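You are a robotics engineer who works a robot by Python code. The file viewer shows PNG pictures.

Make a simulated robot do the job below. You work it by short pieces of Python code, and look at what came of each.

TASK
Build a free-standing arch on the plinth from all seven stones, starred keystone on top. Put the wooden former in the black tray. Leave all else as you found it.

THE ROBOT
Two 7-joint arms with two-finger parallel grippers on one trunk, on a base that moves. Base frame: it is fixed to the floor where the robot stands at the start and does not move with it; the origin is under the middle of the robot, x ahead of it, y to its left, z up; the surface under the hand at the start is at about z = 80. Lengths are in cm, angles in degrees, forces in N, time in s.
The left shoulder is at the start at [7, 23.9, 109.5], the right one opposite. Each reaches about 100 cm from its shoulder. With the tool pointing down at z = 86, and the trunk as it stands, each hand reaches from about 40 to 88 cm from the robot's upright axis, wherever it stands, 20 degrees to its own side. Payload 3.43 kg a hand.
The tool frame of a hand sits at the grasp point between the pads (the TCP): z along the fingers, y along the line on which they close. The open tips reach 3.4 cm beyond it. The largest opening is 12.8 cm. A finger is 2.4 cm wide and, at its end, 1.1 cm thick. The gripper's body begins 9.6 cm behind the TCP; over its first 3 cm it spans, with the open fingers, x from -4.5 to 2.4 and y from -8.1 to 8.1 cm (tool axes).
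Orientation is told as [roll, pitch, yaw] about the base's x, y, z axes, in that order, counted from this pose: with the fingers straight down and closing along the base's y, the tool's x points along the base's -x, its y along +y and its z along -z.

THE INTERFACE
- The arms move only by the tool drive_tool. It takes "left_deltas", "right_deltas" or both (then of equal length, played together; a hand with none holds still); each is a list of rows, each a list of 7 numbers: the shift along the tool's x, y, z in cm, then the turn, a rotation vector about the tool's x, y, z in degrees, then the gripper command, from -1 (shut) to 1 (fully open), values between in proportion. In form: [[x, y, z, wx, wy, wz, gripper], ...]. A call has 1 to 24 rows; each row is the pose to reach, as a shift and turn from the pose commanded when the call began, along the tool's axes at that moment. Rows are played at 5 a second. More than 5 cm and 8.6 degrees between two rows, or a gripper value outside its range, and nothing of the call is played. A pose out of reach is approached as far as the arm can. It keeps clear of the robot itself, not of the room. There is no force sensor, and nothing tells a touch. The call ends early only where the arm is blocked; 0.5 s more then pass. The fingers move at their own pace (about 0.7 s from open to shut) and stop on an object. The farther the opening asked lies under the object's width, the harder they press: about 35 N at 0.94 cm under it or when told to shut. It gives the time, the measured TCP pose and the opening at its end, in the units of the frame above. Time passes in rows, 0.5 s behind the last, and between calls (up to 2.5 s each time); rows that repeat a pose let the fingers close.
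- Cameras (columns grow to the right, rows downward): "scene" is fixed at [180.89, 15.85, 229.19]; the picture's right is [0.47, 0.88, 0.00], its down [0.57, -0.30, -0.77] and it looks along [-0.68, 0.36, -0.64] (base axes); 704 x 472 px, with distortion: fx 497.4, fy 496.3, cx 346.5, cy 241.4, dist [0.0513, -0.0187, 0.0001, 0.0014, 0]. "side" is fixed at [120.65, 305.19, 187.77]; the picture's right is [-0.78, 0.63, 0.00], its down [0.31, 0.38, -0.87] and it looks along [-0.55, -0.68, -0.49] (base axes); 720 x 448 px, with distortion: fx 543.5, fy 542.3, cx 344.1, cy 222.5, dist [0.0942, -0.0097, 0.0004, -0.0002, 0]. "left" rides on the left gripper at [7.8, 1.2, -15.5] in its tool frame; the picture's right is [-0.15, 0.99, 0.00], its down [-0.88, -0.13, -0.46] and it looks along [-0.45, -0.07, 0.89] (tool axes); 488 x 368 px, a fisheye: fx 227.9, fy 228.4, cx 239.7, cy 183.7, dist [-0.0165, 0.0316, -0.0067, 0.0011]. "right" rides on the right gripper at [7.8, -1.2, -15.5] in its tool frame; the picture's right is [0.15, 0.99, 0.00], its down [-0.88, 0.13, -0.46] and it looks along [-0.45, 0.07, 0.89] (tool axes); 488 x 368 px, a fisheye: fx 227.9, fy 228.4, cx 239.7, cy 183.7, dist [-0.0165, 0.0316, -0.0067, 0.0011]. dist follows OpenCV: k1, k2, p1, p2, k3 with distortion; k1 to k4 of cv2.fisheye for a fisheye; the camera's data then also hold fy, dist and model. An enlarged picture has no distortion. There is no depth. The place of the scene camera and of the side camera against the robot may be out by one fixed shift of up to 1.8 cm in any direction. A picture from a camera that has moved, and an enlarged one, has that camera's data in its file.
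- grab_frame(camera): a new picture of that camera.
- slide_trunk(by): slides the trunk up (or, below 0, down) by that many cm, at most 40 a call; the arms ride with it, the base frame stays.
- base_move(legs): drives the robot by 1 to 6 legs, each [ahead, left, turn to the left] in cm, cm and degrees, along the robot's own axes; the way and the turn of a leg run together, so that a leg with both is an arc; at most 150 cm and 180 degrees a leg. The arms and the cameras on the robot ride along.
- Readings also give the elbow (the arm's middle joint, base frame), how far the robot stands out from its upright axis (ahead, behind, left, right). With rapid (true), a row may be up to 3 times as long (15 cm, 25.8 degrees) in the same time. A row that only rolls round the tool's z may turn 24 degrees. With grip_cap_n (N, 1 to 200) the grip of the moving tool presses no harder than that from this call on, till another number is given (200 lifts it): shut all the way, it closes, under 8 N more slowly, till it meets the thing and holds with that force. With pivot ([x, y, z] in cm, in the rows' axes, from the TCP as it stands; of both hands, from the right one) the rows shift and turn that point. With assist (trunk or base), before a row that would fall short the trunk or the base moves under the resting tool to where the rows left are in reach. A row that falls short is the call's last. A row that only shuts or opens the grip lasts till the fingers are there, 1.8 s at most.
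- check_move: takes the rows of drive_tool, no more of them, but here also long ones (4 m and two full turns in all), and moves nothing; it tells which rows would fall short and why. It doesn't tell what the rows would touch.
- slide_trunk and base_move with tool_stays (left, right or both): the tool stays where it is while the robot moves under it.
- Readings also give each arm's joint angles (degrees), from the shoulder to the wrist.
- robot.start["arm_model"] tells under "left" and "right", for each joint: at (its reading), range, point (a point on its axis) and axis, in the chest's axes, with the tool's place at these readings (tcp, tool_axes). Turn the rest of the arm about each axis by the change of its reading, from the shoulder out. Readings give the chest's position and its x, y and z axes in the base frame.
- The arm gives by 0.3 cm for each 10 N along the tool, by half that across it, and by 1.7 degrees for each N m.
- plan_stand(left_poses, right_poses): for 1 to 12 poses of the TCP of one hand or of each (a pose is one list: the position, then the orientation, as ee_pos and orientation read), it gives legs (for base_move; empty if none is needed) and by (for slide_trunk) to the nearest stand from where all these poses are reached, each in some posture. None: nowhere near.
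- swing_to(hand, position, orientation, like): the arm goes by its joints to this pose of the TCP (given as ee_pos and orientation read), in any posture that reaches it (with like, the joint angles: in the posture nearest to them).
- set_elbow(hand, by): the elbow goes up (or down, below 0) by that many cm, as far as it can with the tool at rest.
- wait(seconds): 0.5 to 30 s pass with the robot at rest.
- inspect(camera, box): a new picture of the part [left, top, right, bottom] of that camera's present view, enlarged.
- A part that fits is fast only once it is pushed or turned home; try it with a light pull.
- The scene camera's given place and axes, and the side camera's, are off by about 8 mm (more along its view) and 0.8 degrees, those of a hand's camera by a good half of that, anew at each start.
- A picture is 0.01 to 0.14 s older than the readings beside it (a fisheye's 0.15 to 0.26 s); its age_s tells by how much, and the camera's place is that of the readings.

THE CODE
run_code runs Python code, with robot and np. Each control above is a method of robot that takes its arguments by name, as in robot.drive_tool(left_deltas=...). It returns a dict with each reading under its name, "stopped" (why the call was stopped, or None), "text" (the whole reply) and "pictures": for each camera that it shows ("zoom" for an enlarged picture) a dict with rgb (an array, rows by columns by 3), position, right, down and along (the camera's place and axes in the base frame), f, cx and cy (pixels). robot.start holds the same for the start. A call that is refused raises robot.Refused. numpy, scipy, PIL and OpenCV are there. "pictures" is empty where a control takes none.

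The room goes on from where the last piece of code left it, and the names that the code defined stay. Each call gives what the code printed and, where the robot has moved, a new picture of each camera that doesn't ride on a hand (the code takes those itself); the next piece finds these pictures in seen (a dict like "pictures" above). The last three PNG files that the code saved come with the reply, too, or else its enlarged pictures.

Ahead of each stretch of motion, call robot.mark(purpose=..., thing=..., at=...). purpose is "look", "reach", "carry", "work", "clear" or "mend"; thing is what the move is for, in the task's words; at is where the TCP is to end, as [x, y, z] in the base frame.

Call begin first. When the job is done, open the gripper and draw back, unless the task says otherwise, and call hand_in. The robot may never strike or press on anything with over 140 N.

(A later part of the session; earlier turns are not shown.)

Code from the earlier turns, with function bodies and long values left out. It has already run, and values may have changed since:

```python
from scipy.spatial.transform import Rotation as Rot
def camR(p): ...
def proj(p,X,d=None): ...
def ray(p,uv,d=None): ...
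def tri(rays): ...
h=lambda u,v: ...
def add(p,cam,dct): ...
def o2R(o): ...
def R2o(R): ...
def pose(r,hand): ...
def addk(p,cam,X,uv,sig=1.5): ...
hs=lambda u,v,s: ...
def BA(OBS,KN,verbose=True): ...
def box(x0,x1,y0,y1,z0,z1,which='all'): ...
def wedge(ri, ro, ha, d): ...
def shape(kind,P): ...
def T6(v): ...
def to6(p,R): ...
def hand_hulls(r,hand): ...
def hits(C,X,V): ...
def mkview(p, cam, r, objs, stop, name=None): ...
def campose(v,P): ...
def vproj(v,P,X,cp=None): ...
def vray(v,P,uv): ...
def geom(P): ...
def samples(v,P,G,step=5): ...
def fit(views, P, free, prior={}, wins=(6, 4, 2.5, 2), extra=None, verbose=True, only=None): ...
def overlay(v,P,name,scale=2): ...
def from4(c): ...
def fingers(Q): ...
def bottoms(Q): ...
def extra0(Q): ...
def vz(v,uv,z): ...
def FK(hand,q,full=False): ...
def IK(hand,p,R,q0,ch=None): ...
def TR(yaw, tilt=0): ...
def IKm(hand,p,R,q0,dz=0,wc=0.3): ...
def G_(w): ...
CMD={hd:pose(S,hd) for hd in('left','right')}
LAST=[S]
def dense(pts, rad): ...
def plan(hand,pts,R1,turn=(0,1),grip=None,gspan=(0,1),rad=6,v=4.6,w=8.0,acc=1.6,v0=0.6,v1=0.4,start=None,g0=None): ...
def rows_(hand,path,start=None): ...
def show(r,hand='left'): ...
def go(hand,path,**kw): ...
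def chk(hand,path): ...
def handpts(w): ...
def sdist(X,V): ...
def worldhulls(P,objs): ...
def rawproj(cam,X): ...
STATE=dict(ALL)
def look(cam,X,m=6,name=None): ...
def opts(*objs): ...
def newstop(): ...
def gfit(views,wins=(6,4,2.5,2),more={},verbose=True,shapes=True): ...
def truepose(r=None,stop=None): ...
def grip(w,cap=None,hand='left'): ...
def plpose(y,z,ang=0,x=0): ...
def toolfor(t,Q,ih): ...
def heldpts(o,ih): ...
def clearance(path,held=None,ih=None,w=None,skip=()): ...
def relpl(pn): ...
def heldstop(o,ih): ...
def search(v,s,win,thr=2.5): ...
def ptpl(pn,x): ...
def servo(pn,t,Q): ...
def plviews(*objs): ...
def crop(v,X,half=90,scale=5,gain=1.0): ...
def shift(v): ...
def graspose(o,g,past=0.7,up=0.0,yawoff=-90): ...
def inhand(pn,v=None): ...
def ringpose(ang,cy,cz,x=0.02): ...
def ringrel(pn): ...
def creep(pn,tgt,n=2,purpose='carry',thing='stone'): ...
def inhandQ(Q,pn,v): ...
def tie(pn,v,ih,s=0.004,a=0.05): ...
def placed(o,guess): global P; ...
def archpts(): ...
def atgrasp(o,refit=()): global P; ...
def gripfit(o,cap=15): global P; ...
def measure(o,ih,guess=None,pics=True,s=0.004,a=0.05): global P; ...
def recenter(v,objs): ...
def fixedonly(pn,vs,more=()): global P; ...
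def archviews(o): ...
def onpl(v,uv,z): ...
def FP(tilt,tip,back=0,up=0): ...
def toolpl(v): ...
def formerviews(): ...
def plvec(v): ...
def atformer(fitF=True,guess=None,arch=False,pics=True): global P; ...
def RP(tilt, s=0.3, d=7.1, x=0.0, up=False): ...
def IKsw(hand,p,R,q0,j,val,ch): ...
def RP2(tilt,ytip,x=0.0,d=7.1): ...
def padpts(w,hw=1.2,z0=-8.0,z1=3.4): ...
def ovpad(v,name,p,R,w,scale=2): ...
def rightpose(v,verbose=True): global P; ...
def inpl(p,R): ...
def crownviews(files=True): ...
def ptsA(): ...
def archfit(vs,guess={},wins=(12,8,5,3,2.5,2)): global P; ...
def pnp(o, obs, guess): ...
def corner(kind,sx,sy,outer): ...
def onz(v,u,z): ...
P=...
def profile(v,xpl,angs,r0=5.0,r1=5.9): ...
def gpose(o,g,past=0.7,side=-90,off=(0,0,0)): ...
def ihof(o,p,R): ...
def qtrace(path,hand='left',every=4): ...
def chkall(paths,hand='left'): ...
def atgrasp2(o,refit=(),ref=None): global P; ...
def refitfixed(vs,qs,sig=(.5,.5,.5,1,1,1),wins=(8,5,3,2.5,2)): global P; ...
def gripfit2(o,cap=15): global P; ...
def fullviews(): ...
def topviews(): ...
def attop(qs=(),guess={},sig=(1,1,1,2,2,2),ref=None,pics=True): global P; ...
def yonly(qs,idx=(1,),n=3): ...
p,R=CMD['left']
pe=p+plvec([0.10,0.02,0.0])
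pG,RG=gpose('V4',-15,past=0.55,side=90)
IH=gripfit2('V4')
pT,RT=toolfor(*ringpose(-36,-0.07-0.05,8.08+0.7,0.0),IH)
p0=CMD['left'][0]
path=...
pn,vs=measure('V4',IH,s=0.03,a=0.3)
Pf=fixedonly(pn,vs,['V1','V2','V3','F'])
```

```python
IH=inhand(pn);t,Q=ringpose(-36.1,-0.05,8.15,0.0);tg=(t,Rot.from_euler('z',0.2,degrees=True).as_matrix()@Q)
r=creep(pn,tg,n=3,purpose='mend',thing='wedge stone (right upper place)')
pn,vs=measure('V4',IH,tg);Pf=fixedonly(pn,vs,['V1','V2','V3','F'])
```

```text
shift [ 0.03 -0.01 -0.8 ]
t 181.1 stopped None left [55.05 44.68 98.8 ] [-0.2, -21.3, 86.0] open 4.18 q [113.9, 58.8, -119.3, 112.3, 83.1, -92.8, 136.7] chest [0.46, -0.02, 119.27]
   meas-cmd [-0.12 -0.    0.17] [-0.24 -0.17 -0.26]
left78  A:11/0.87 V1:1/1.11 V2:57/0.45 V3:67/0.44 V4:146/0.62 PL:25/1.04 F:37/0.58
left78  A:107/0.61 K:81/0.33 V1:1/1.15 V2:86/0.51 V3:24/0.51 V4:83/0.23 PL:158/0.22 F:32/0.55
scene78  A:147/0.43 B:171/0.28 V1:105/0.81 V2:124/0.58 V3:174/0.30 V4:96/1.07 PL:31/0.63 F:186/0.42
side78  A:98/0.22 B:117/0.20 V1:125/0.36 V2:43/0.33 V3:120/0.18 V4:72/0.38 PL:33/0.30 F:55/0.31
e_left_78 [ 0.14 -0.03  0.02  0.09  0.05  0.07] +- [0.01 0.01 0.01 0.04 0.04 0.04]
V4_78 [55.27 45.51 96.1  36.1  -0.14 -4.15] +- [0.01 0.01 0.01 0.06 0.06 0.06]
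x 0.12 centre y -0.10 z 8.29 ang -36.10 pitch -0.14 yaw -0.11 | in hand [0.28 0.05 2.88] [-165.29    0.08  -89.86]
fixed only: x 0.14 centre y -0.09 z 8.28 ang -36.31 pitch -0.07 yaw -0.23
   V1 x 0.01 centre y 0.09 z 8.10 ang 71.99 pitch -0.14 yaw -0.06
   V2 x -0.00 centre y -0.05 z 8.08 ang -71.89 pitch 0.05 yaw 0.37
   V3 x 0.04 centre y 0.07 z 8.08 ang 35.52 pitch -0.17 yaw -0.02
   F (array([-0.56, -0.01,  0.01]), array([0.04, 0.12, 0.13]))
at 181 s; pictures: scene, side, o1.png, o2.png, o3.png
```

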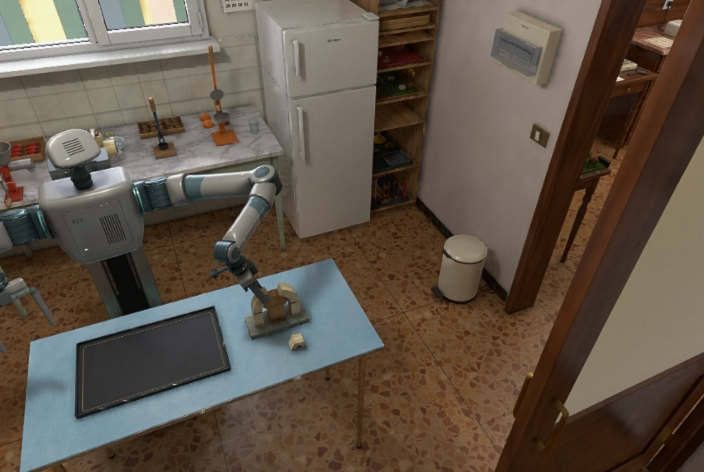

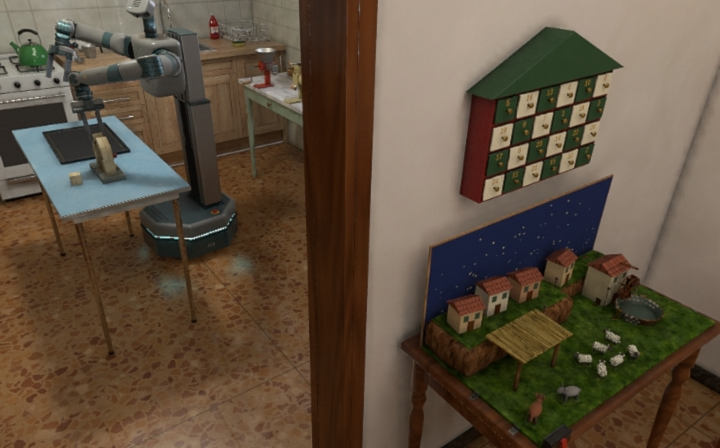

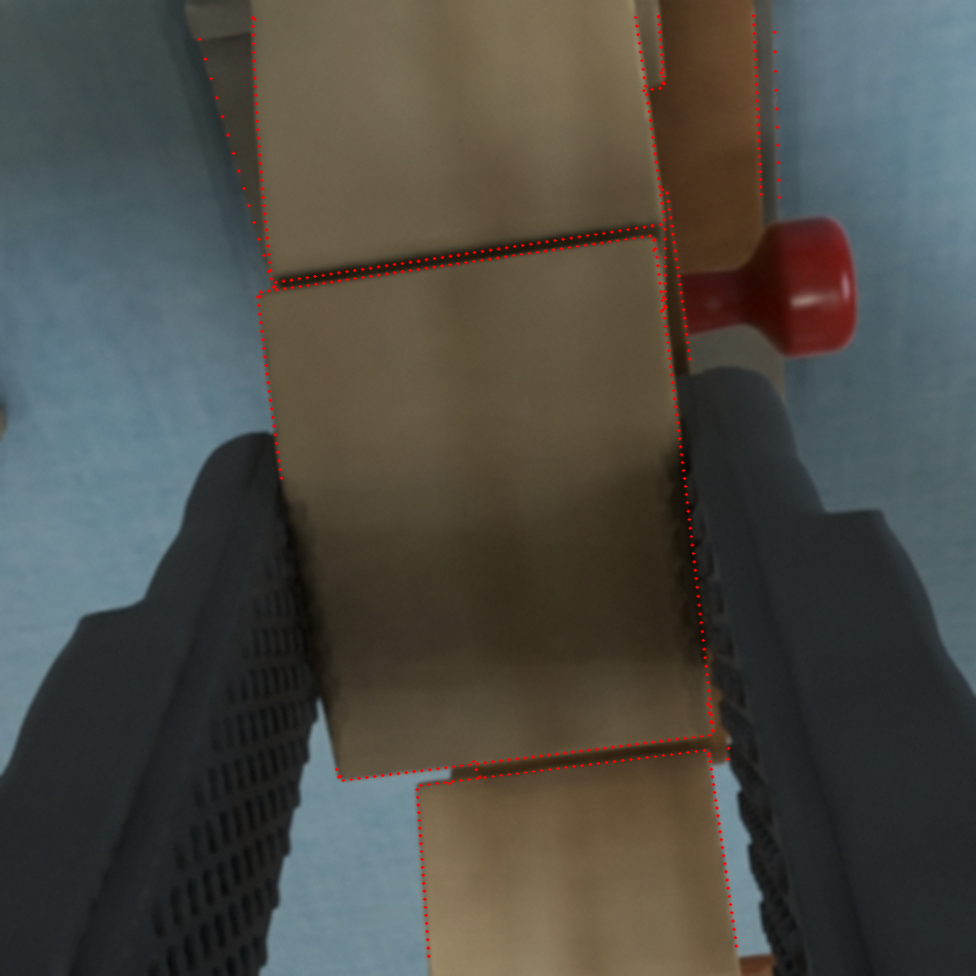

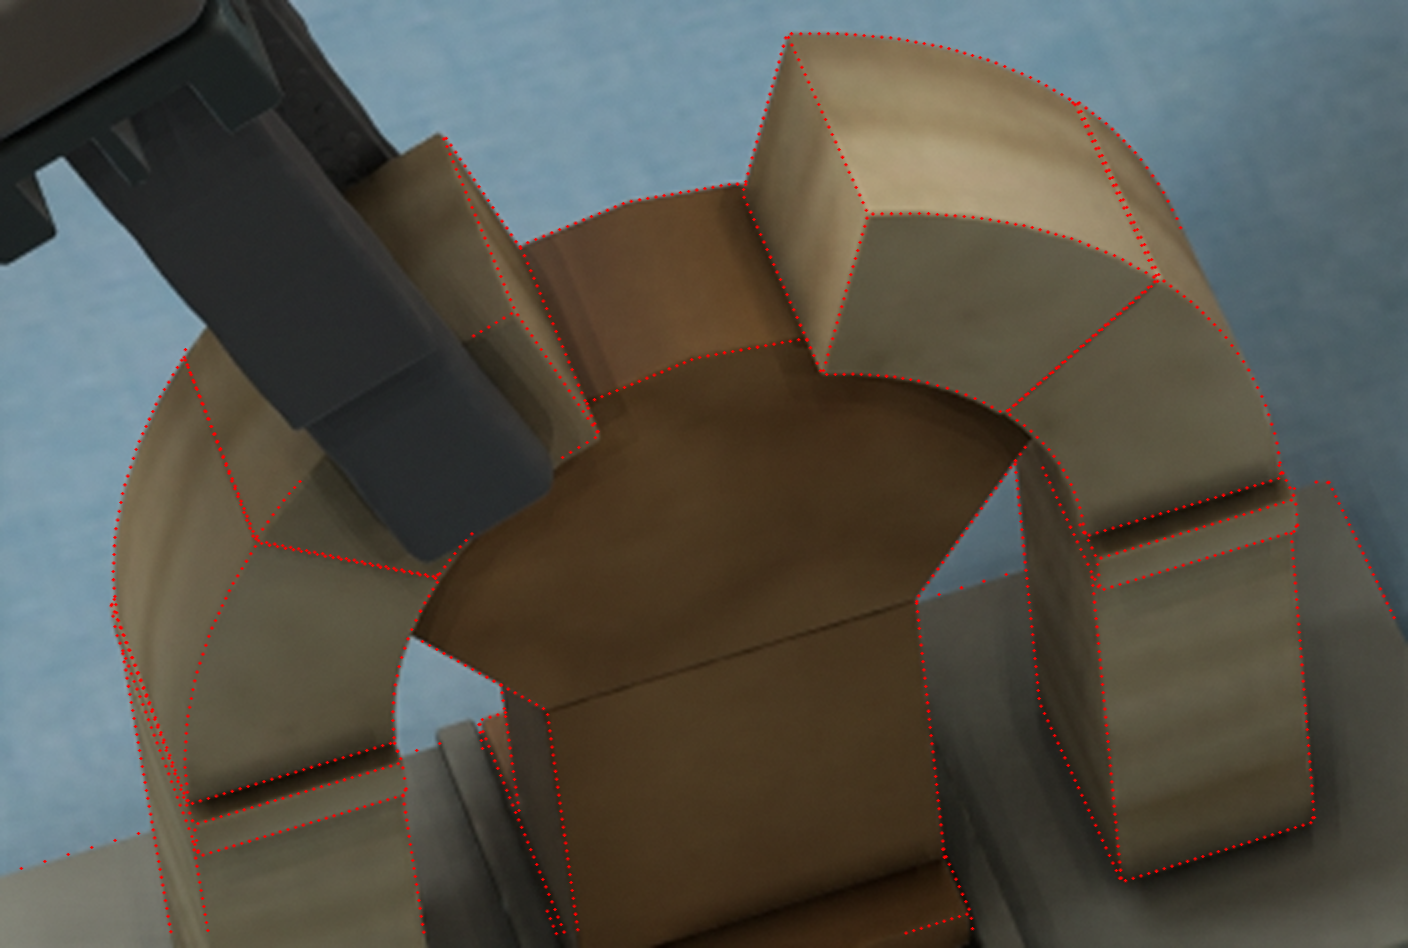

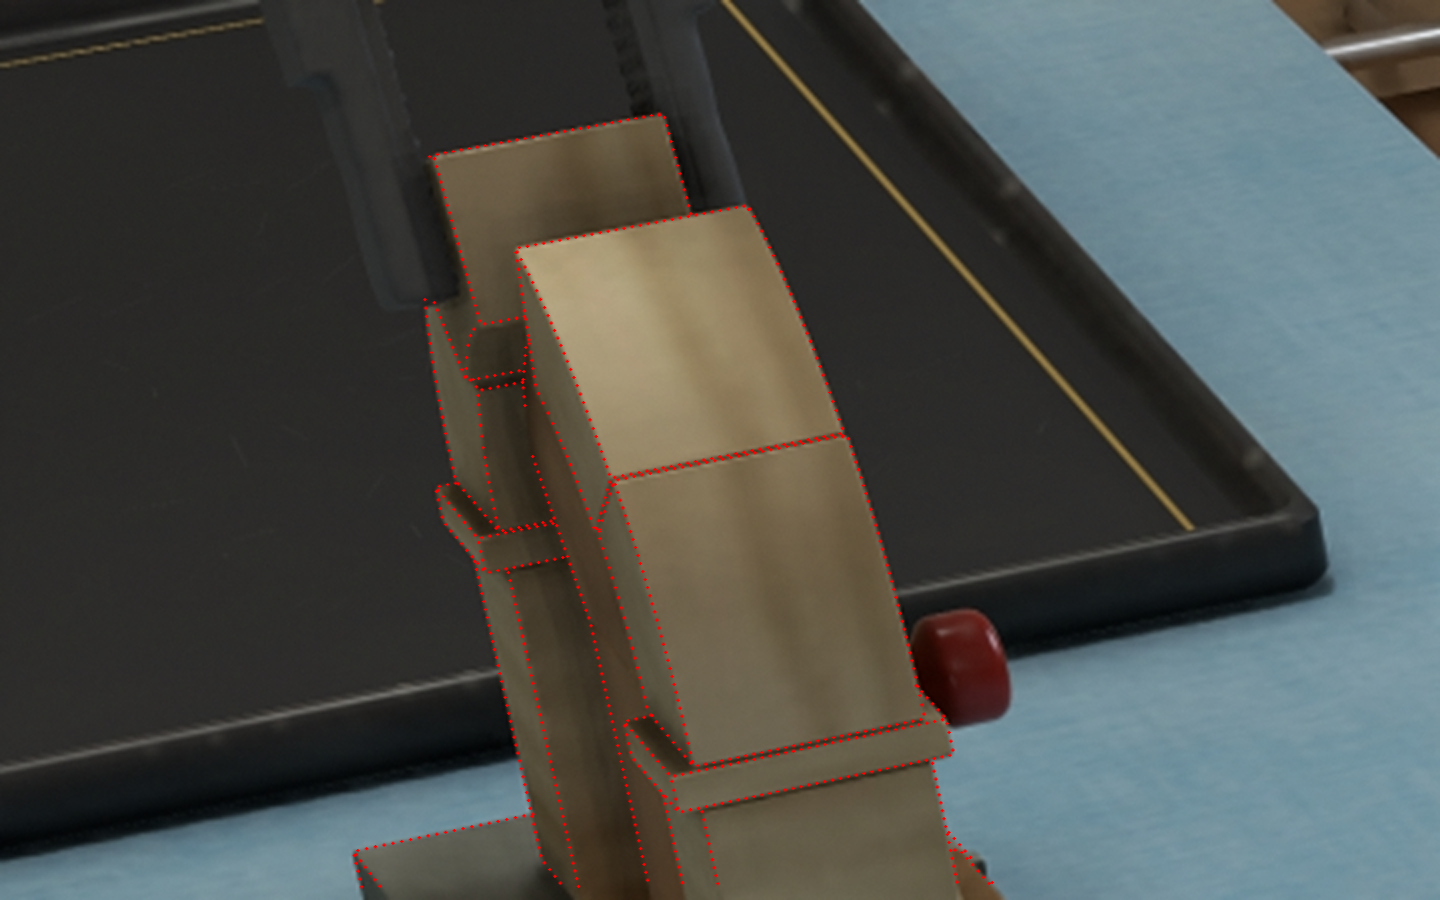

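```python
t,Q=ringpose(-36.0,-0.03,8.12,0.02);tg=(t,Rot.from_euler('z',0.15,degrees=True).as_matrix()@Q)
r=creep(pn,tg,n=1,purpose='mend',thing='wedge stone (right upper place)')
pn,vs=measure('V4',IH,tg,pics=False);Pf=fixedonly(pn,vs,['V1','V2','V3','F'])
```

```text
shift [-0.09  0.09 -0.16]
t 181.5 stopped None left [55.12 44.72 98.81] [0.1, -21.4, 86.3] open 4.18 q [113.7, 58.7, -119.3, 111.9, 83.3, -93.0, 136.9] chest [0.37, -0.02, 119.18]
   meas-cmd [ 0.04 -0.05  0.34] [-0.03 -0.05 -0.11]
left79  A:14/0.81 V1:1/0.43 V2:97/0.25 V3:67/0.56 V4:122/0.71 PL:25/0.81 F:39/0.60
left79  A:113/0.59 K:80/0.32 V1:1/0.65 V2:85/0.37 V3:24/0.30 V4:73/0.50 PL:158/0.15 F:30/0.47
scene79  A:146/0.52 B:171/0.33 V1:106/0.76 V2:129/0.38 V3:176/0.30 V4:119/0.71 PL:31/0.43 F:185/0.35
side79  A:99/0.21 B:116/0.21 V1:125/0.34 V2:40/0.38 V3:120/0.16 V4:71/0.65 PL:33/0.25 F:53/0.20
e_left_79 [ 0.07  0.09 -0.07 -0.1  -0.07 -0.01] +- [0.01 0.01 0.01 0.03 0.04 0.04]
V4_79 [55.23 45.61 95.91 35.9  -0.04 -3.8 ] +- [0.01 0.01 0.01 0.06 0.06 0.06]
x 0.08 centre y -0.02 z 8.09 ang -35.90 pitch -0.04 yaw 0.25 | in hand [0.28 0.05 2.88] [-165.29    0.08  -89.85]
fixed only: x 0.10 centre y -0.02 z 8.16 ang -36.07 pitch 0.02 yaw 0.27
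   V1 x 0.00 centre y 0.09 z 8.09 ang 71.96 pitch -0.14 yaw -0.10
   V2 x -0.00 centre y -0.06 z 8.11 ang -72.20 pitch 0.05 yaw 0.33
   V3 x 0.04 centre y 0.07 z 8.08 ang 35.52 pitch -0.16 yaw -0.02
   F (array([-0.56, -0.01,  0.  ]), array([0.04, 0.12, 0.12]))
at 182 s; pictures: scene, side, 561_zoom.png, 562_zoom.png, 563_zoom.png
```

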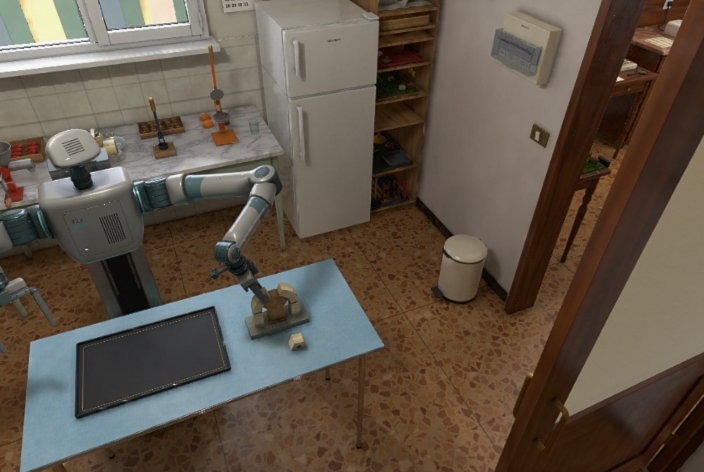

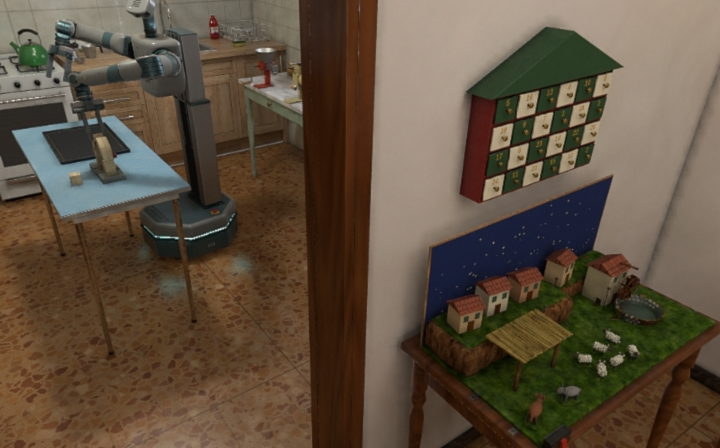

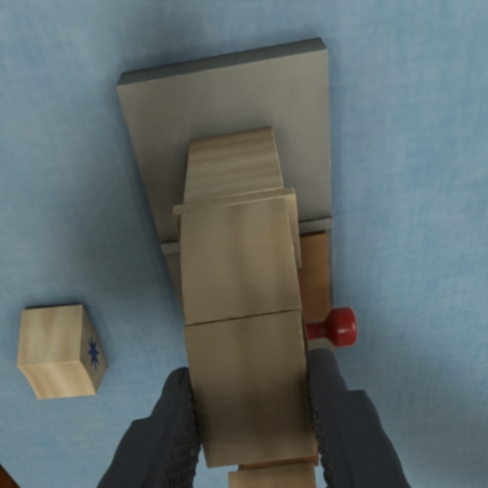

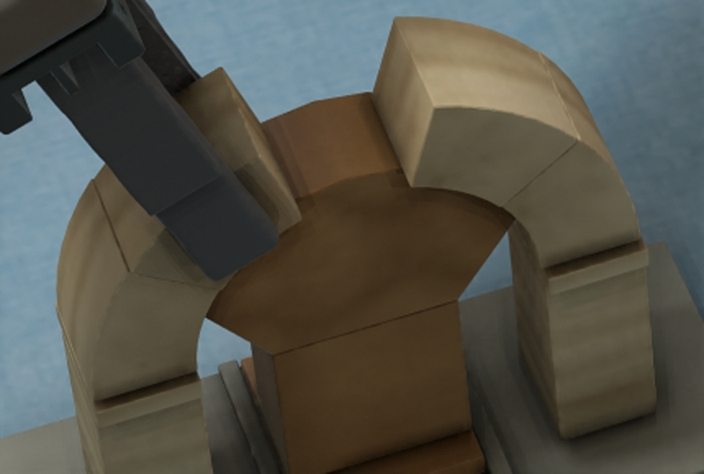

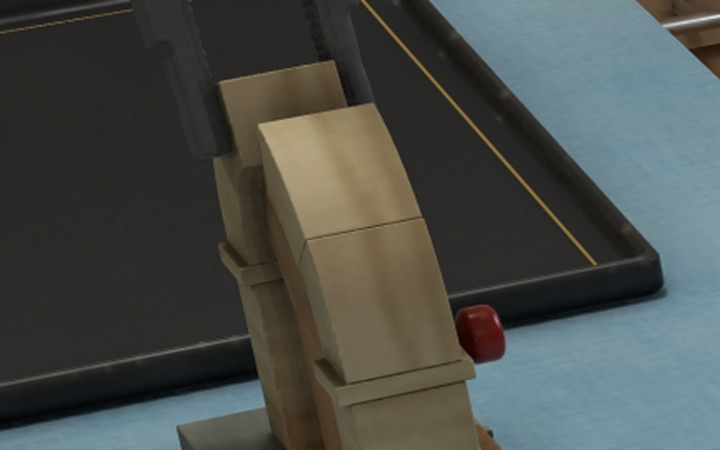

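```python
pe,R=CMD['left']
robot.mark(purpose='clear',thing='wedge stone (right upper place)',at=[float(x) for x in pe])
r=grip(5.7)
vs=placed('V4',ringpose(-35.8,-0.04,8.09,0.08));Pf=fixedonly('V4_s',vs,['V1','V2','V3','F'])
tK,QK=T6(P[STATE['K']]);kyaw=P[STATE['K']][5]
T1=56;RG=TR(kyaw+90,T1);pG=tK+RG[:,2]*(0.4-3.4);print(R2o(RG),RG[:,2],RG[:,0])
pathA=plan('left',[pe-R[:,2]*6,plpose(-11,19,0,13)[0],pG-RG[:,2]*7+[0,0,1.5],pG],RG,turn=(0.15,0.8),grip=G_(5.8),rad=[3,6,4],v=4.2,acc=1.2,v0=0.5,v1=0.2)
clearance(pathA)
ih=ihof('K',pG,RG)
def sidepose(x,y,yaw,dz=0):
    Q=Rot.from_euler('z',yaw,degrees=True).as_matrix()@Rot.from_euler('x',90-P['sk'][2],degrees=True).as_matrix()
    return np.array([x,y,79.71+7.16*np.sin(np.radians(P['sk'][2]))+dz]),Q
SP=(69,35,-12)
pS,RS=toolfor(*sidepose(*SP,dz=0.3),ih);print(pS,R2o(RS),RS[:,2])
pathB=plan('left',[pG+[0,-0.5,4],pS+[0,1.5,4.5],pS],RS,turn=(0.08,0.9),rad=[3,3],v=3.5,acc=1.0,v0=0.4,v1=0.2,w=8.2,start=(pG,RG),g0=-1)
clearance(pathB,'K',ih,w=4.2)
t2,Q2=sidepose(*SP);R2=TR(SP[2]+90,50);p2=t2+R2[:,2]*(0.3-3.4)
def swing(c,Ra,Rb,da,db,g,w=8.0,lift=0.6):
    rv=Rot.from_matrix(Rb@Ra.T).as_rotvec();n=int(np.ceil(np.degrees(np.linalg.norm(rv))/w*1.2));out=[]
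    for u in np.linspace(0,1,n+1)[1:]:
        f=0.6*u+0.4*u*u*(3-2*u);Rk=Rot.from_rotvec(rv*f).as_matrix()@Ra;out.append((c+(1-f)*Rk@(Ra.T@(da-c))+f*Rk@(Rb.T@(db-c))+[0,0,lift*np.sin(np.pi*f)],Rk,g))
    return out
pathC=swing(t2,RS,R2,pS,p2,G_(6.0))
ih2=(R2.T@(t2-p2),R2.T@Q2);pT,RT=toolfor(*ringpose(0,0,9.3),ih2);print(R2o(RT),RT[:,2])
pathD=plan('left',[p2+[0,0,12],plpose(-6,29,0,8)[0],pT+[0,0,6.5],pT],RT,turn=(0.08,0.7),rad=[6,5,3.5],v=4.2,acc=1.0,v0=0.4,v1=0.2,w=8.2,start=(p2,R2),g0=-1)
clearance(pathD,'K',ih2,w=4.2)
chkall([pathA,pathB,pathC,pathD]);qtrace(pathA+pathB+pathC+pathD,every=4)
```

```text
t 182.1 stopped None left [55.03 44.92 98.41] [0.1, -21.3, 86.3] open 5.68 q [113.5, 58.8, -119.4, 112.0, 83.0, -92.8, 136.9] chest [0.41, 0.02, 119.17]
   meas-cmd [-0.05  0.15 -0.06] [-0.13 -0.04 -0.11]
left80  A:14/0.81 K:3/0.68 V1:1/0.23 V2:95/0.28 V3:65/0.43 V4:171/0.28 PL:30/0.86 F:77/0.29
left80  A:107/0.53 K:81/0.30 V1:1/0.51 V2:81/0.40 V3:23/0.22 V4:91/0.26 PL:161/0.21 F:50/0.28
scene80  A:144/0.39 B:170/0.32 V1:106/0.80 V2:123/0.76 V3:178/0.29 V4:101/0.57 PL:31/0.56 F:185/0.40
side80  A:99/0.19 B:116/0.19 V1:124/0.36 V2:39/0.35 V3:120/0.20 V4:69/0.49 PL:33/0.28 F:50/0.31
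e_left_80 [ 0.21  0.09 -0.03 -0.16  0.01  0.05] +- [0.   0.01 0.01 0.03 0.04 0.04]
V4_s [55.22 45.6  95.93 35.13 -0.22 -4.17] +- [0.01 0.01 0.01 0.28 0.28 0.19]
x 0.07 centre y -0.11 z 8.05 ang -35.13 pitch -0.22 yaw -0.13
fixed only: x 0.08 centre y -0.12 z 8.12 ang -35.19 pitch -0.16 yaw -0.03
   V1 x 0.01 centre y 0.09 z 8.09 ang 71.97 pitch -0.10 yaw -0.15
   V2 x -0.00 centre y -0.08 z 8.10 ang -72.15 pitch 0.07 yaw 0.24
   V3 x 0.04 centre y 0.07 z 8.08 ang 35.52 pitch -0.16 yaw -0.02
   F (array([-0.56, -0.01,  0.01]), array([0.03, 0.1 , 0.11]))
[  0.   -56.    82.22] [ 0.11  0.82 -0.56] [-0.08 -0.55 -0.83]
13 rows V4:0.7/z95.9 V4:0.9/z98.0 V4:3.3/z99.9 V4:3.2/z99.1 V2:3.8/z97.9 V2:5.8/z95.1 A:6.0/z91.6 V4:5.2/z88.3 V2:2.8/z85.6 K:1.2/z83.7 K:0.8/z82.3 K:0.8/z81.4 K:0.8/z81.1
[69.46 37.17 84.23] [-0.03 47.57 77.89] [-0.15 -0.72 -0.67]
17 rows A:2.6/z80.5 A:2.6/z81.8 A:2.7/z82.4 V2:3.2/z82.3 V4:3.3/z82.1 V2:3.5/z81.8 V2:3.7/z81.7 V4:3.8/z81.7 V4:4.0/z81.8 V4:4.2/z82.0 V4:4.4/z82.3 V2:4.7/z82.6 V4:4.9/z82.7 A:5.0/z82.3 A:4.9/z81.4 A:4.9/z80.5 A:5.0/z80.0
[-0.   22.13 85.96] [-0.03 -0.38 -0.93]
19 rows PL:5.3/z80.5 PL:5.4/z82.3 PL:6.0/z84.8 PL:7.0/z87.9 A:7.4/z90.4 V4:7.2/z92.6 A:6.9/z94.6 V2:6.4/z96.5 V2:5.7/z98.5 V2:5.3/z100.8 V2:6.0/z103.4 V4:6.9/z105.1 V4:5.5/z104.6 V3:4.0/z103.6 V3:2.6/z101.7 V3:1.3/z99.6 V3:0.8/z98.1 V3:0.5/z97.1 V3:0.4/z96.6
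64 rows: every row is in reach
0 [55.1 44.4 99.5] [ 114.   58. -119.  111.   84.  -93.  137.] 0.0 elbow [ 31.  59. 128.] wrist [ 55.  36. 121.]
4 [ 64.6  39.2 101.4] [ 111.   40. -120.   96.   81.  -97.  137.] 0.0 elbow [ 40.  49. 130.] wrist [ 63.  26. 121.]
8 [68.8 45.4 88.5] [  97.   31. -133.   84.   62.  -94.  142.] 0.0 elbow [ 45.  43. 122.] wrist [ 66.  26. 102.]
12 [69.5 50.1 84. ] [  92.   32. -134.   77.   59.  -87.  140.] 0.0 elbow [ 45.  44. 119.] wrist [67. 31. 97.]
16 [69.5 47.7 88. ] [  99.   40. -126.   81.   71.  -82.  128.] 0.0 elbow [ 42.  49. 123.] wrist [ 68.  34. 107.]
20 [69.5 44.  88.4] [  96.   46. -113.   73.   96.  -75.  106.] 0.0 elbow [ 39.  53. 121.] wrist [ 70.  42. 112.]
24 [69.5 40.2 88.4] [  86.   46. -100.   56.  122.  -81.   83.] 0.0 elbow [ 39.  53. 116.] wrist [ 72.  51. 109.]
28 [69.5 37.3 84.7] [ 74.  39. -91.  33. 137. -92.  66.] 0.0 elbow [ 41.  48. 110.] wrist [ 73.  54. 101.]
32 [69.3 36.5 85. ] [ 81.  45. -97.  55. 125. -78.  81.] 0.0 elbow [ 39.  51. 114.] wrist [ 72.  49. 105.]
36 [69.  35.  85.7] [  92.   43. -110.   77.   98.  -71.  110.] 0.0 elbow [ 40.  51. 119.] wrist [ 69.  36. 109.]
40 [68.7 33.5 85.1] [  95.   32. -121.   86.   76.  -81.  136.] 0.0 elbow [ 45.  44. 121.] wrist [ 66.  23. 106.]
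44 [68.5 32.7 83.9] [  93.   20. -130.   83.   67.  -93.  147.] 0.0 elbow [ 48.  36. 119.] wrist [65. 15. 99.]
48 [68.4 32.9 92.6] [ 102.   27. -124.   90.   74.  -93.  142.] 0.0 elbow [ 46.  41. 126.] wrist [ 65.  18. 110.]
52 [ 66.2  37.  102.1] [ 109.   46. -111.   90.   95.  -87.  124.] 0.0 elbow [ 38.  52. 129.] wrist [ 65.  33. 125.]
56 [ 61.7  44.5 110. ] [ 110.   61. -101.   78.  119.  -93.  105.] 0.0 elbow [ 29.  60. 127.] wrist [ 62.  53. 132.]
60 [ 55.6  51.  104.4] [ 107.   72. -103.   84.  117.  -91.   99.] 0.0 elbow [ 23.  63. 124.] wrist [ 56.  60. 126.]
63 [ 55.6  51.  101.4] [ 105.   73. -104.   85.  116.  -87.   97.] 0.0 elbow [ 23.  64. 123.] wrist [ 56.  60. 123.]
at 182 s; pictures: scene, side, o1.png, o2.png
```

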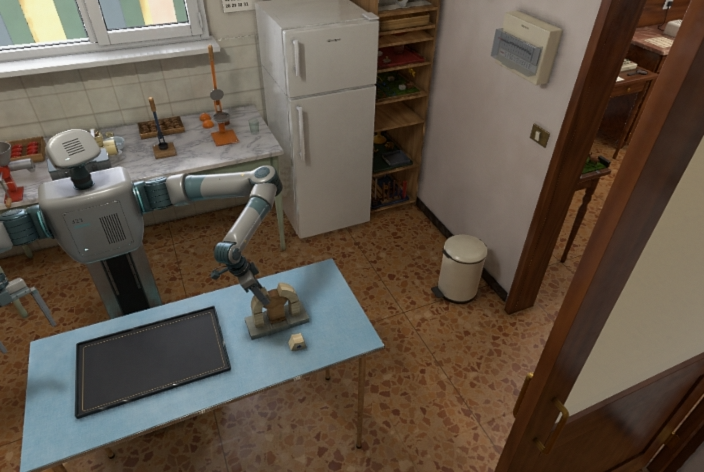

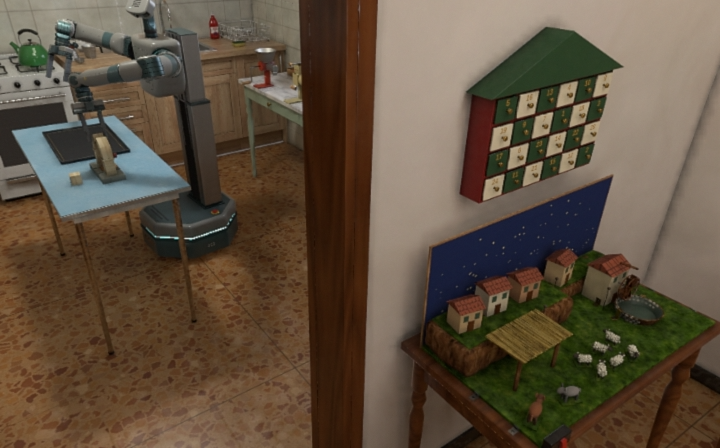

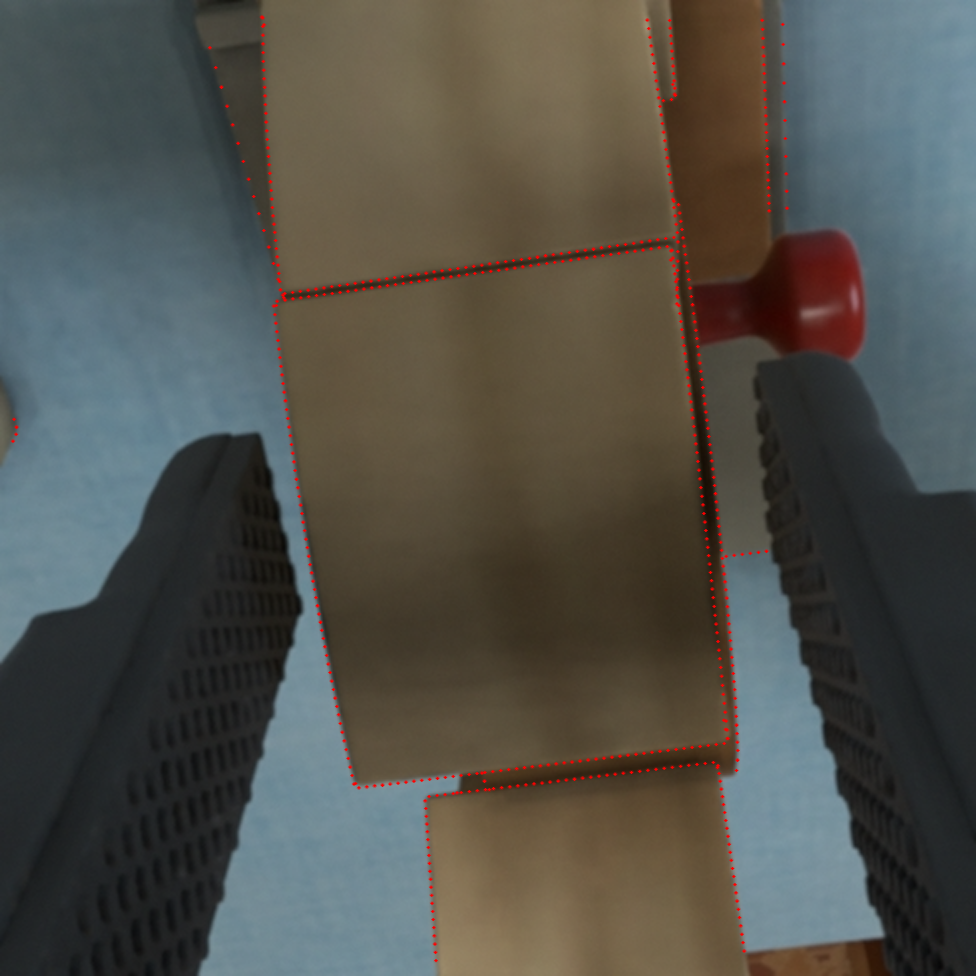

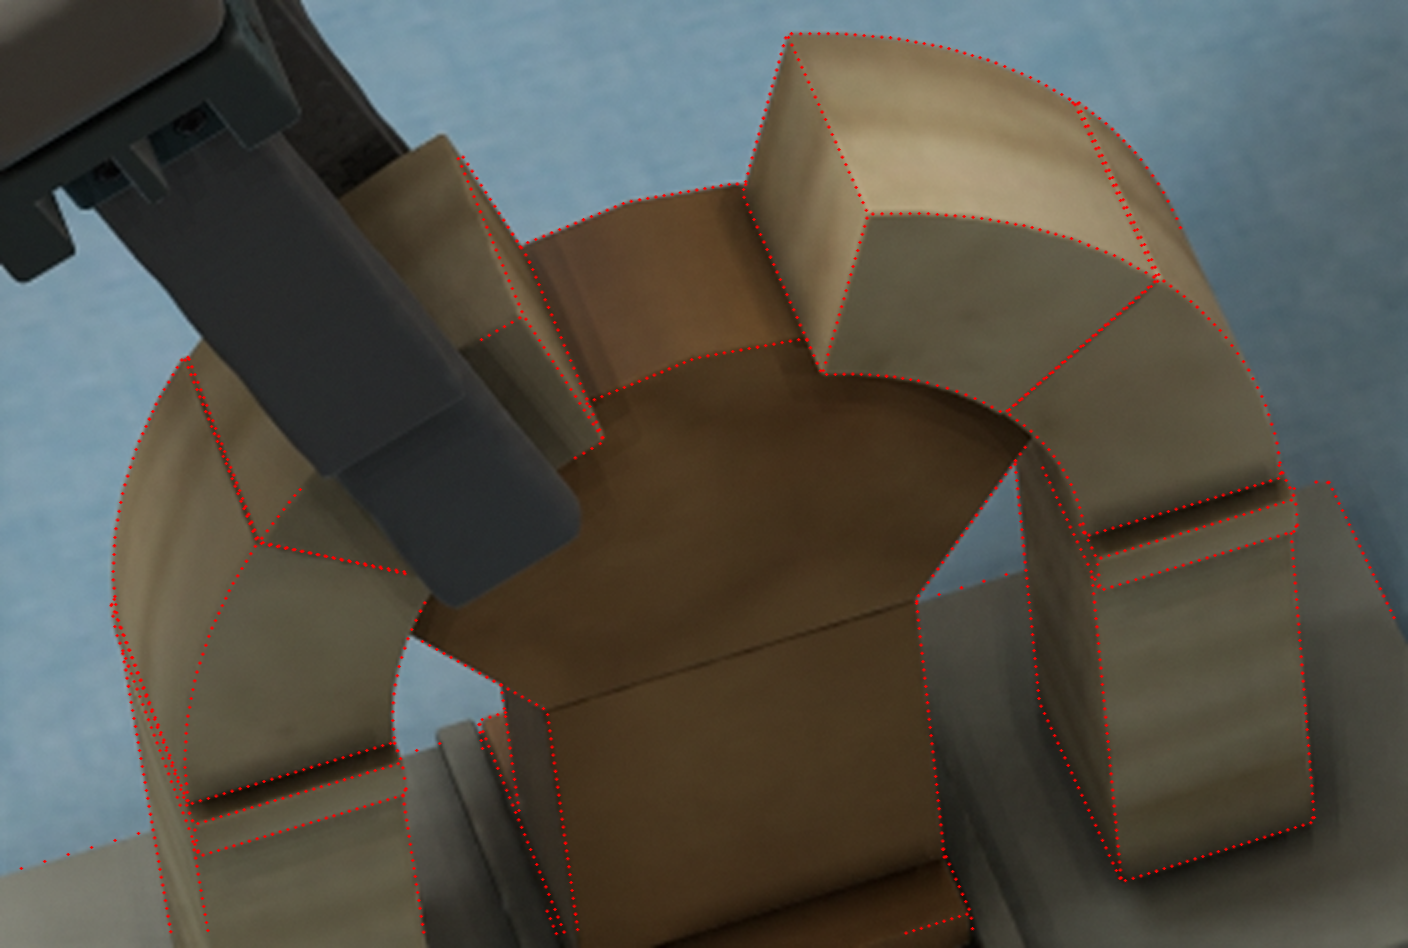

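```python
for q in('V2','V1','V3'): P[STATE[q]]=Pf[STATE[q]]
def sidepose(x,y,yaw,dz=0,z0=80.31):
    Q=Rot.from_euler('z',yaw,degrees=True).as_matrix()@Rot.from_euler('x',90-P['sk'][2],degrees=True).as_matrix()
    return np.array([x,y,z0+7.16*np.sin(np.radians(P['sk'][2]))+dz]),Q
def armclear(path,hand='left',rad=5.0):
    q=np.array(LAST[0][hand+'_joint angles']);ch=np.array(LAST[0]['chest position']);X=opts('V1','V2','V3','V4','A','B','F');out=[]
    for p,R,g in path:
        q,e=IK(hand,p,R,q,ch);pts=FK(hand,q,True)[2];a,b=pts[3]+ch,pts[5]+ch;c=p-R[:,2]*12
        L=np.r_[a+(b-a)*np.linspace(0,1,20)[:,None],b+(c-b)*np.linspace(0,1,8)[:,None]]
        out.append(np.linalg.norm(L[:,None]-X[None],axis=2).min()-rad)
    print('arm clearance',np.round(out,0).tolist())
SP=(61,15,-6)
pS,RS=toolfor(*sidepose(*SP,dz=0.3),ih);print(pS,R2o(RS),RS[:,2])
pathA=plan('left',[pe-R[:,2]*6,plpose(-11,19,0,13.5)[0],pG-RG[:,2]*7+[0.3,0,1.5],pG],RG,turn=(0.15,0.8),grip=G_(5.8),rad=[3,6,4],v=4.2,acc=1.2,v0=0.5,v1=0.2)
pathB=plan('left',[pG+[0.5,-3,5],np.array([68,30,90.]),pS+[0,1.5,5],pS],RS,turn=(0.1,0.93),rad=[3,10,3],v=4.2,acc=1.0,v0=0.4,v1=0.2,w=8.2,start=(pG,RG),g0=-1)
clearance(pathB,'K',ih,w=4.2)
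t2,Q2=sidepose(*SP);R2=TR(SP[2]+90,48);p2=t2+R2[:,2]*(0.3-3.4)
pathC=swing(t2,RS,R2,pS,p2,G_(6.0))
ih2=(R2.T@(t2-p2),R2.T@Q2);pT,RT=toolfor(*ringpose(0,0,9.3),ih2);print(R2o(RT),RT[:,2])
pathD=plan('left',[p2+[0,1,8],plpose(-12,28,0,1)[0],pT+[0,0,6.5],pT],RT,turn=(0.08,0.75),rad=[5,8,3.5],v=4.4,acc=1.0,v0=0.4,v1=0.2,w=8.2,start=(p2,R2),g0=-1)
clearance(pathD,'K',ih2,w=4.2)
chkall([pathA,pathB,pathC,pathD]);armclear(pathA+pathB+pathC+pathD);qtrace(pathA+pathB+pathC+pathD,every=5)
```

```text
[61.23 17.2  84.83] [-0.03 47.57 83.89] [-0.08 -0.73 -0.67]
19 rows A:2.7/z80.4 A:2.9/z82.0 A:3.2/z83.9 V4:3.7/z84.2 V2:4.5/z83.8 V2:5.5/z83.5 PL:6.0/z83.2 PL:5.7/z83.1 PL:5.5/z83.1 PL:5.9/z83.2 V4:7.3/z83.4 A:7.4/z83.7 A:7.4/z84.2 V4:8.0/z84.7 V4:9.0/z84.8 PL:9.3/z83.6 PL:9.8/z82.1 PL:10.1/z81.1 PL:10.2/z80.6
[ 0.   24.13 85.96] [-0.03 -0.41 -0.91]
19 rows PL:20.4/z81.2 PL:20.1/z83.1 V4:19.4/z85.8 V4:16.0/z88.8 V4:14.1/z91.2 PL:13.1/z93.0 V4:12.3/z94.9 A:10.7/z96.7 A:9.8/z98.8 V2:10.3/z101.0 V2:8.7/z103.0 V2:6.5/z104.3 V4:6.1/z104.1 V4:4.4/z103.6 V3:2.8/z102.0 V3:1.4/z99.9 V3:0.9/z98.2 V3:0.5/z97.1 V3:0.4/z96.6
67 rows: every row is in reach
arm clearance [9.0, 11.0, 14.0, 14.0, 15.0, 15.0, 13.0, 10.0, 8.0, 7.0, 6.0, 6.0, 6.0, 6.0, 6.0, 7.0, 8.0, 9.0, 10.0, 11.0, 11.0, 12.0, 12.0, 12.0, 12.0, 11.0, 11.0, 9.0, 7.0, 5.0, 4.0, 3.0, 3.0, 4.0, 6.0, 9.0, 11.0, 13.0, 15.0, 18.0, 20.0, 21.0, 23.0, 25.0, 26.0, 27.0, 28.0, 29.0, 29.0, 30.0, 30.0, 30.0, 27.0, 25.0, 22.0, 21.0, 19.0, 18.0, 18.0, 17.0, 17.0, 16.0, 15.0, 13.0, 11.0, 10.0, 9.0]
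0 [55.1 44.4 99.4] [ 114.   58. -119.  111.   84.  -93.  137.] 0.0 elbow [ 31.  59. 128.] wrist [ 55.  36. 121.]
5 [ 66.7  39.1 100.1] [ 109.   36. -122.   92.   79.  -97.  137.] 0.0 elbow [ 42.  47. 130.] wrist [ 65.  25. 119.]
10 [69.2 47.6 86.3] [  95.   31. -134.   80.   61.  -91.  141.] 0.0 elbow [ 45.  44. 120.] wrist [67. 28. 99.]
15 [69.7 48.7 86.3] [  95.   32. -134.   79.   60.  -90.  139.] 0.0 elbow [ 45.  44. 120.] wrist [67. 29. 99.]
20 [68.7 36.4 89.6] [  99.   38. -118.   85.   82.  -82.  131.] 0.0 elbow [ 43.  48. 123.] wrist [ 67.  28. 112.]
25 [65.7 26.3 89.9] [  90.   46. -102.   86.  108.  -68.  118.] 0.0 elbow [ 39.  53. 119.] wrist [ 66.  34. 112.]
30 [61.2 17.6 86.3] [ 74.  49. -91.  89. 127. -55. 104.] 0.0 elbow [ 36.  54. 111.] wrist [ 63.  35. 102.]
35 [61.2 16.5 85.6] [  82.   45. -100.   94.  112.  -55.  122.] 0.0 elbow [ 39.  52. 115.] wrist [ 62.  29. 106.]
40 [61.  14.7 86.2] [  96.   28. -114.   98.   91.  -72.  153.] 0.0 elbow [ 46.  41. 122.] wrist [ 61.  13. 110.]
45 [60.8 13.1 85.1] [  96.    5. -125.   88.   88.  -93.  165.] 0.0 elbow [ 50.  25. 122.] wrist [ 59.  -2. 104.]
50 [60.7 13.7 90.1] [ 100.    3. -127.   88.   90. -100.  165.] 0.0 elbow [ 50.  23. 125.] wrist [ 59.  -3. 106.]
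55 [ 57.9  27.2 102.3] [ 113.   43. -113.  108.   99.  -86.  146.] 0.0 elbow [ 38.  51. 132.] wrist [ 57.  23. 126.]
60 [ 55.6  44.8 108.9] [ 113.   70. -105.   90.  121.  -90.  107.] 0.0 elbow [ 24.  63. 126.] wrist [ 56.  54. 130.]
65 [ 55.6  51.1 101.8] [ 107.   72. -107.   84.  119.  -87.   96.] 0.0 elbow [ 23.  64. 123.] wrist [ 56.  61. 123.]
66 [ 55.6  51.1 101.3] [ 107.   72. -107.   84.  119.  -87.   95.] 0.0 elbow [ 23.  64. 123.] wrist [ 56.  61. 123.]
at 182 s; pictures: scene, side
```

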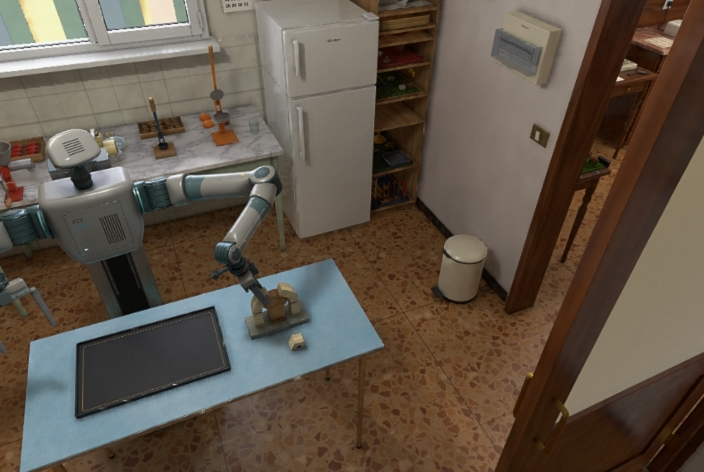

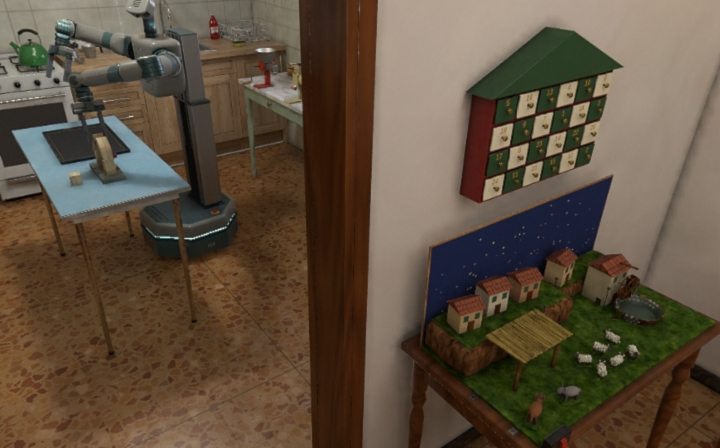

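```python
import inspect as _i
def eul(R): 
    return np.round(R[:,2],2), np.round(R[:,1],2)
for nm,pp in [('A',pathA),('B',pathB),('D',pathD)]:
    print(nm)
    for p,R,g in pp[::2]+[pp[-1]]: print('  ',np.round(p,1),*eul(R),round((g+1)*6.4,1))
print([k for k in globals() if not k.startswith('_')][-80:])
print(P['sk'])
import linecache
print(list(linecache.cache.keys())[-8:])
```

```text
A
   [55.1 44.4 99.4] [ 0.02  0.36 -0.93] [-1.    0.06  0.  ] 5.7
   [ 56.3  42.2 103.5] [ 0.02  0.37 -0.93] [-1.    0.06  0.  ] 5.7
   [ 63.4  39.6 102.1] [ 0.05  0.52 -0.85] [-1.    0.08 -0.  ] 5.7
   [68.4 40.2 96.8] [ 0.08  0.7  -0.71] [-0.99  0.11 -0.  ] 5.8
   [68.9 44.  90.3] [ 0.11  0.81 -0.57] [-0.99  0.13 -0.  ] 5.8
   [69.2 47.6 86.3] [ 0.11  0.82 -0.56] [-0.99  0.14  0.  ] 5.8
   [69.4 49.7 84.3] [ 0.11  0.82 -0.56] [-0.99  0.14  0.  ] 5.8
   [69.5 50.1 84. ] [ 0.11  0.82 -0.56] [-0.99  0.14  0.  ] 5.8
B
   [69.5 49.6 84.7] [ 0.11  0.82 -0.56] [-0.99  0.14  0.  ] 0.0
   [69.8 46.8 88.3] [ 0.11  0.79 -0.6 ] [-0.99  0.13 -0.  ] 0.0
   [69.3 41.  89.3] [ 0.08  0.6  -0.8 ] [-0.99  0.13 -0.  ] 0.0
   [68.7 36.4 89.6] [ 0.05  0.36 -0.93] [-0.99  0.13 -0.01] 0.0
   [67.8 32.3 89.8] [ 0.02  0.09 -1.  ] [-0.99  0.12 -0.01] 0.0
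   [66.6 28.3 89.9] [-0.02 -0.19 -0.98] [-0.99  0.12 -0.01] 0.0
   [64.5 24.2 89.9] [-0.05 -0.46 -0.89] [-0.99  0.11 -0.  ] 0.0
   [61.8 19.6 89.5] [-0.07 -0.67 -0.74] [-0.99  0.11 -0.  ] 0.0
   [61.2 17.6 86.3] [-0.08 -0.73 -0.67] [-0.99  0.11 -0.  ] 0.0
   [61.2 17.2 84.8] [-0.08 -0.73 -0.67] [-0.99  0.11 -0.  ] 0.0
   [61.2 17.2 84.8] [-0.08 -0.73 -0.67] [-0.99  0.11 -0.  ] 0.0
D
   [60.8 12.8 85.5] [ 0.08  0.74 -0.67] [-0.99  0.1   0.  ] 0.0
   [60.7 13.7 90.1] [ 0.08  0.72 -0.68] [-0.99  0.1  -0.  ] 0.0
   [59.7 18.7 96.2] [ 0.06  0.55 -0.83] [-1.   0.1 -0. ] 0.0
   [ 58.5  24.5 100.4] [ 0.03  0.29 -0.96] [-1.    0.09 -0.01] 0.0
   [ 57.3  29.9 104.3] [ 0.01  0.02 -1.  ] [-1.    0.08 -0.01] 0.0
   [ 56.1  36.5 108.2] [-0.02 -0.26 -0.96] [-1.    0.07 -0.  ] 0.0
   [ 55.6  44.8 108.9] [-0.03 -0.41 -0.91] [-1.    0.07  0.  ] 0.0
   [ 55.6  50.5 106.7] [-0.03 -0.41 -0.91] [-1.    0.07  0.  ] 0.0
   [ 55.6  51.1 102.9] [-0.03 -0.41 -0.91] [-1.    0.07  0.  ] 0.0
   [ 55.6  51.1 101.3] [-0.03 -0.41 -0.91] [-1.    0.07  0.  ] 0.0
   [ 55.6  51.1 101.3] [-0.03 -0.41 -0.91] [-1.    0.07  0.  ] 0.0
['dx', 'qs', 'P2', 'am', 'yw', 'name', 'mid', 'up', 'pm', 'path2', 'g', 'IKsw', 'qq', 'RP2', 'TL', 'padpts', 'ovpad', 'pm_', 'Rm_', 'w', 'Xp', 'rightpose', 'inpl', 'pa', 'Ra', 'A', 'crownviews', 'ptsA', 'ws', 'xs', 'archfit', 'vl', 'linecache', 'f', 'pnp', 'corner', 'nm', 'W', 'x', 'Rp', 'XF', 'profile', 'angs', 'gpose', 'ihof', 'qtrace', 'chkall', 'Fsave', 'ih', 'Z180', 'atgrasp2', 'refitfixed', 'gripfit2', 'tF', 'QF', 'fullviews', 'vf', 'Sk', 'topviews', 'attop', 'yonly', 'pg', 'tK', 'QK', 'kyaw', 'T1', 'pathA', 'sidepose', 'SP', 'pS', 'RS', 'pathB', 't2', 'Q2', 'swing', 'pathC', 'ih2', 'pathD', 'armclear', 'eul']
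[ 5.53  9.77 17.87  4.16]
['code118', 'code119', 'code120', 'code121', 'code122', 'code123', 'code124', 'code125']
at 182 s; pictures: none, as the robot has not moved
```

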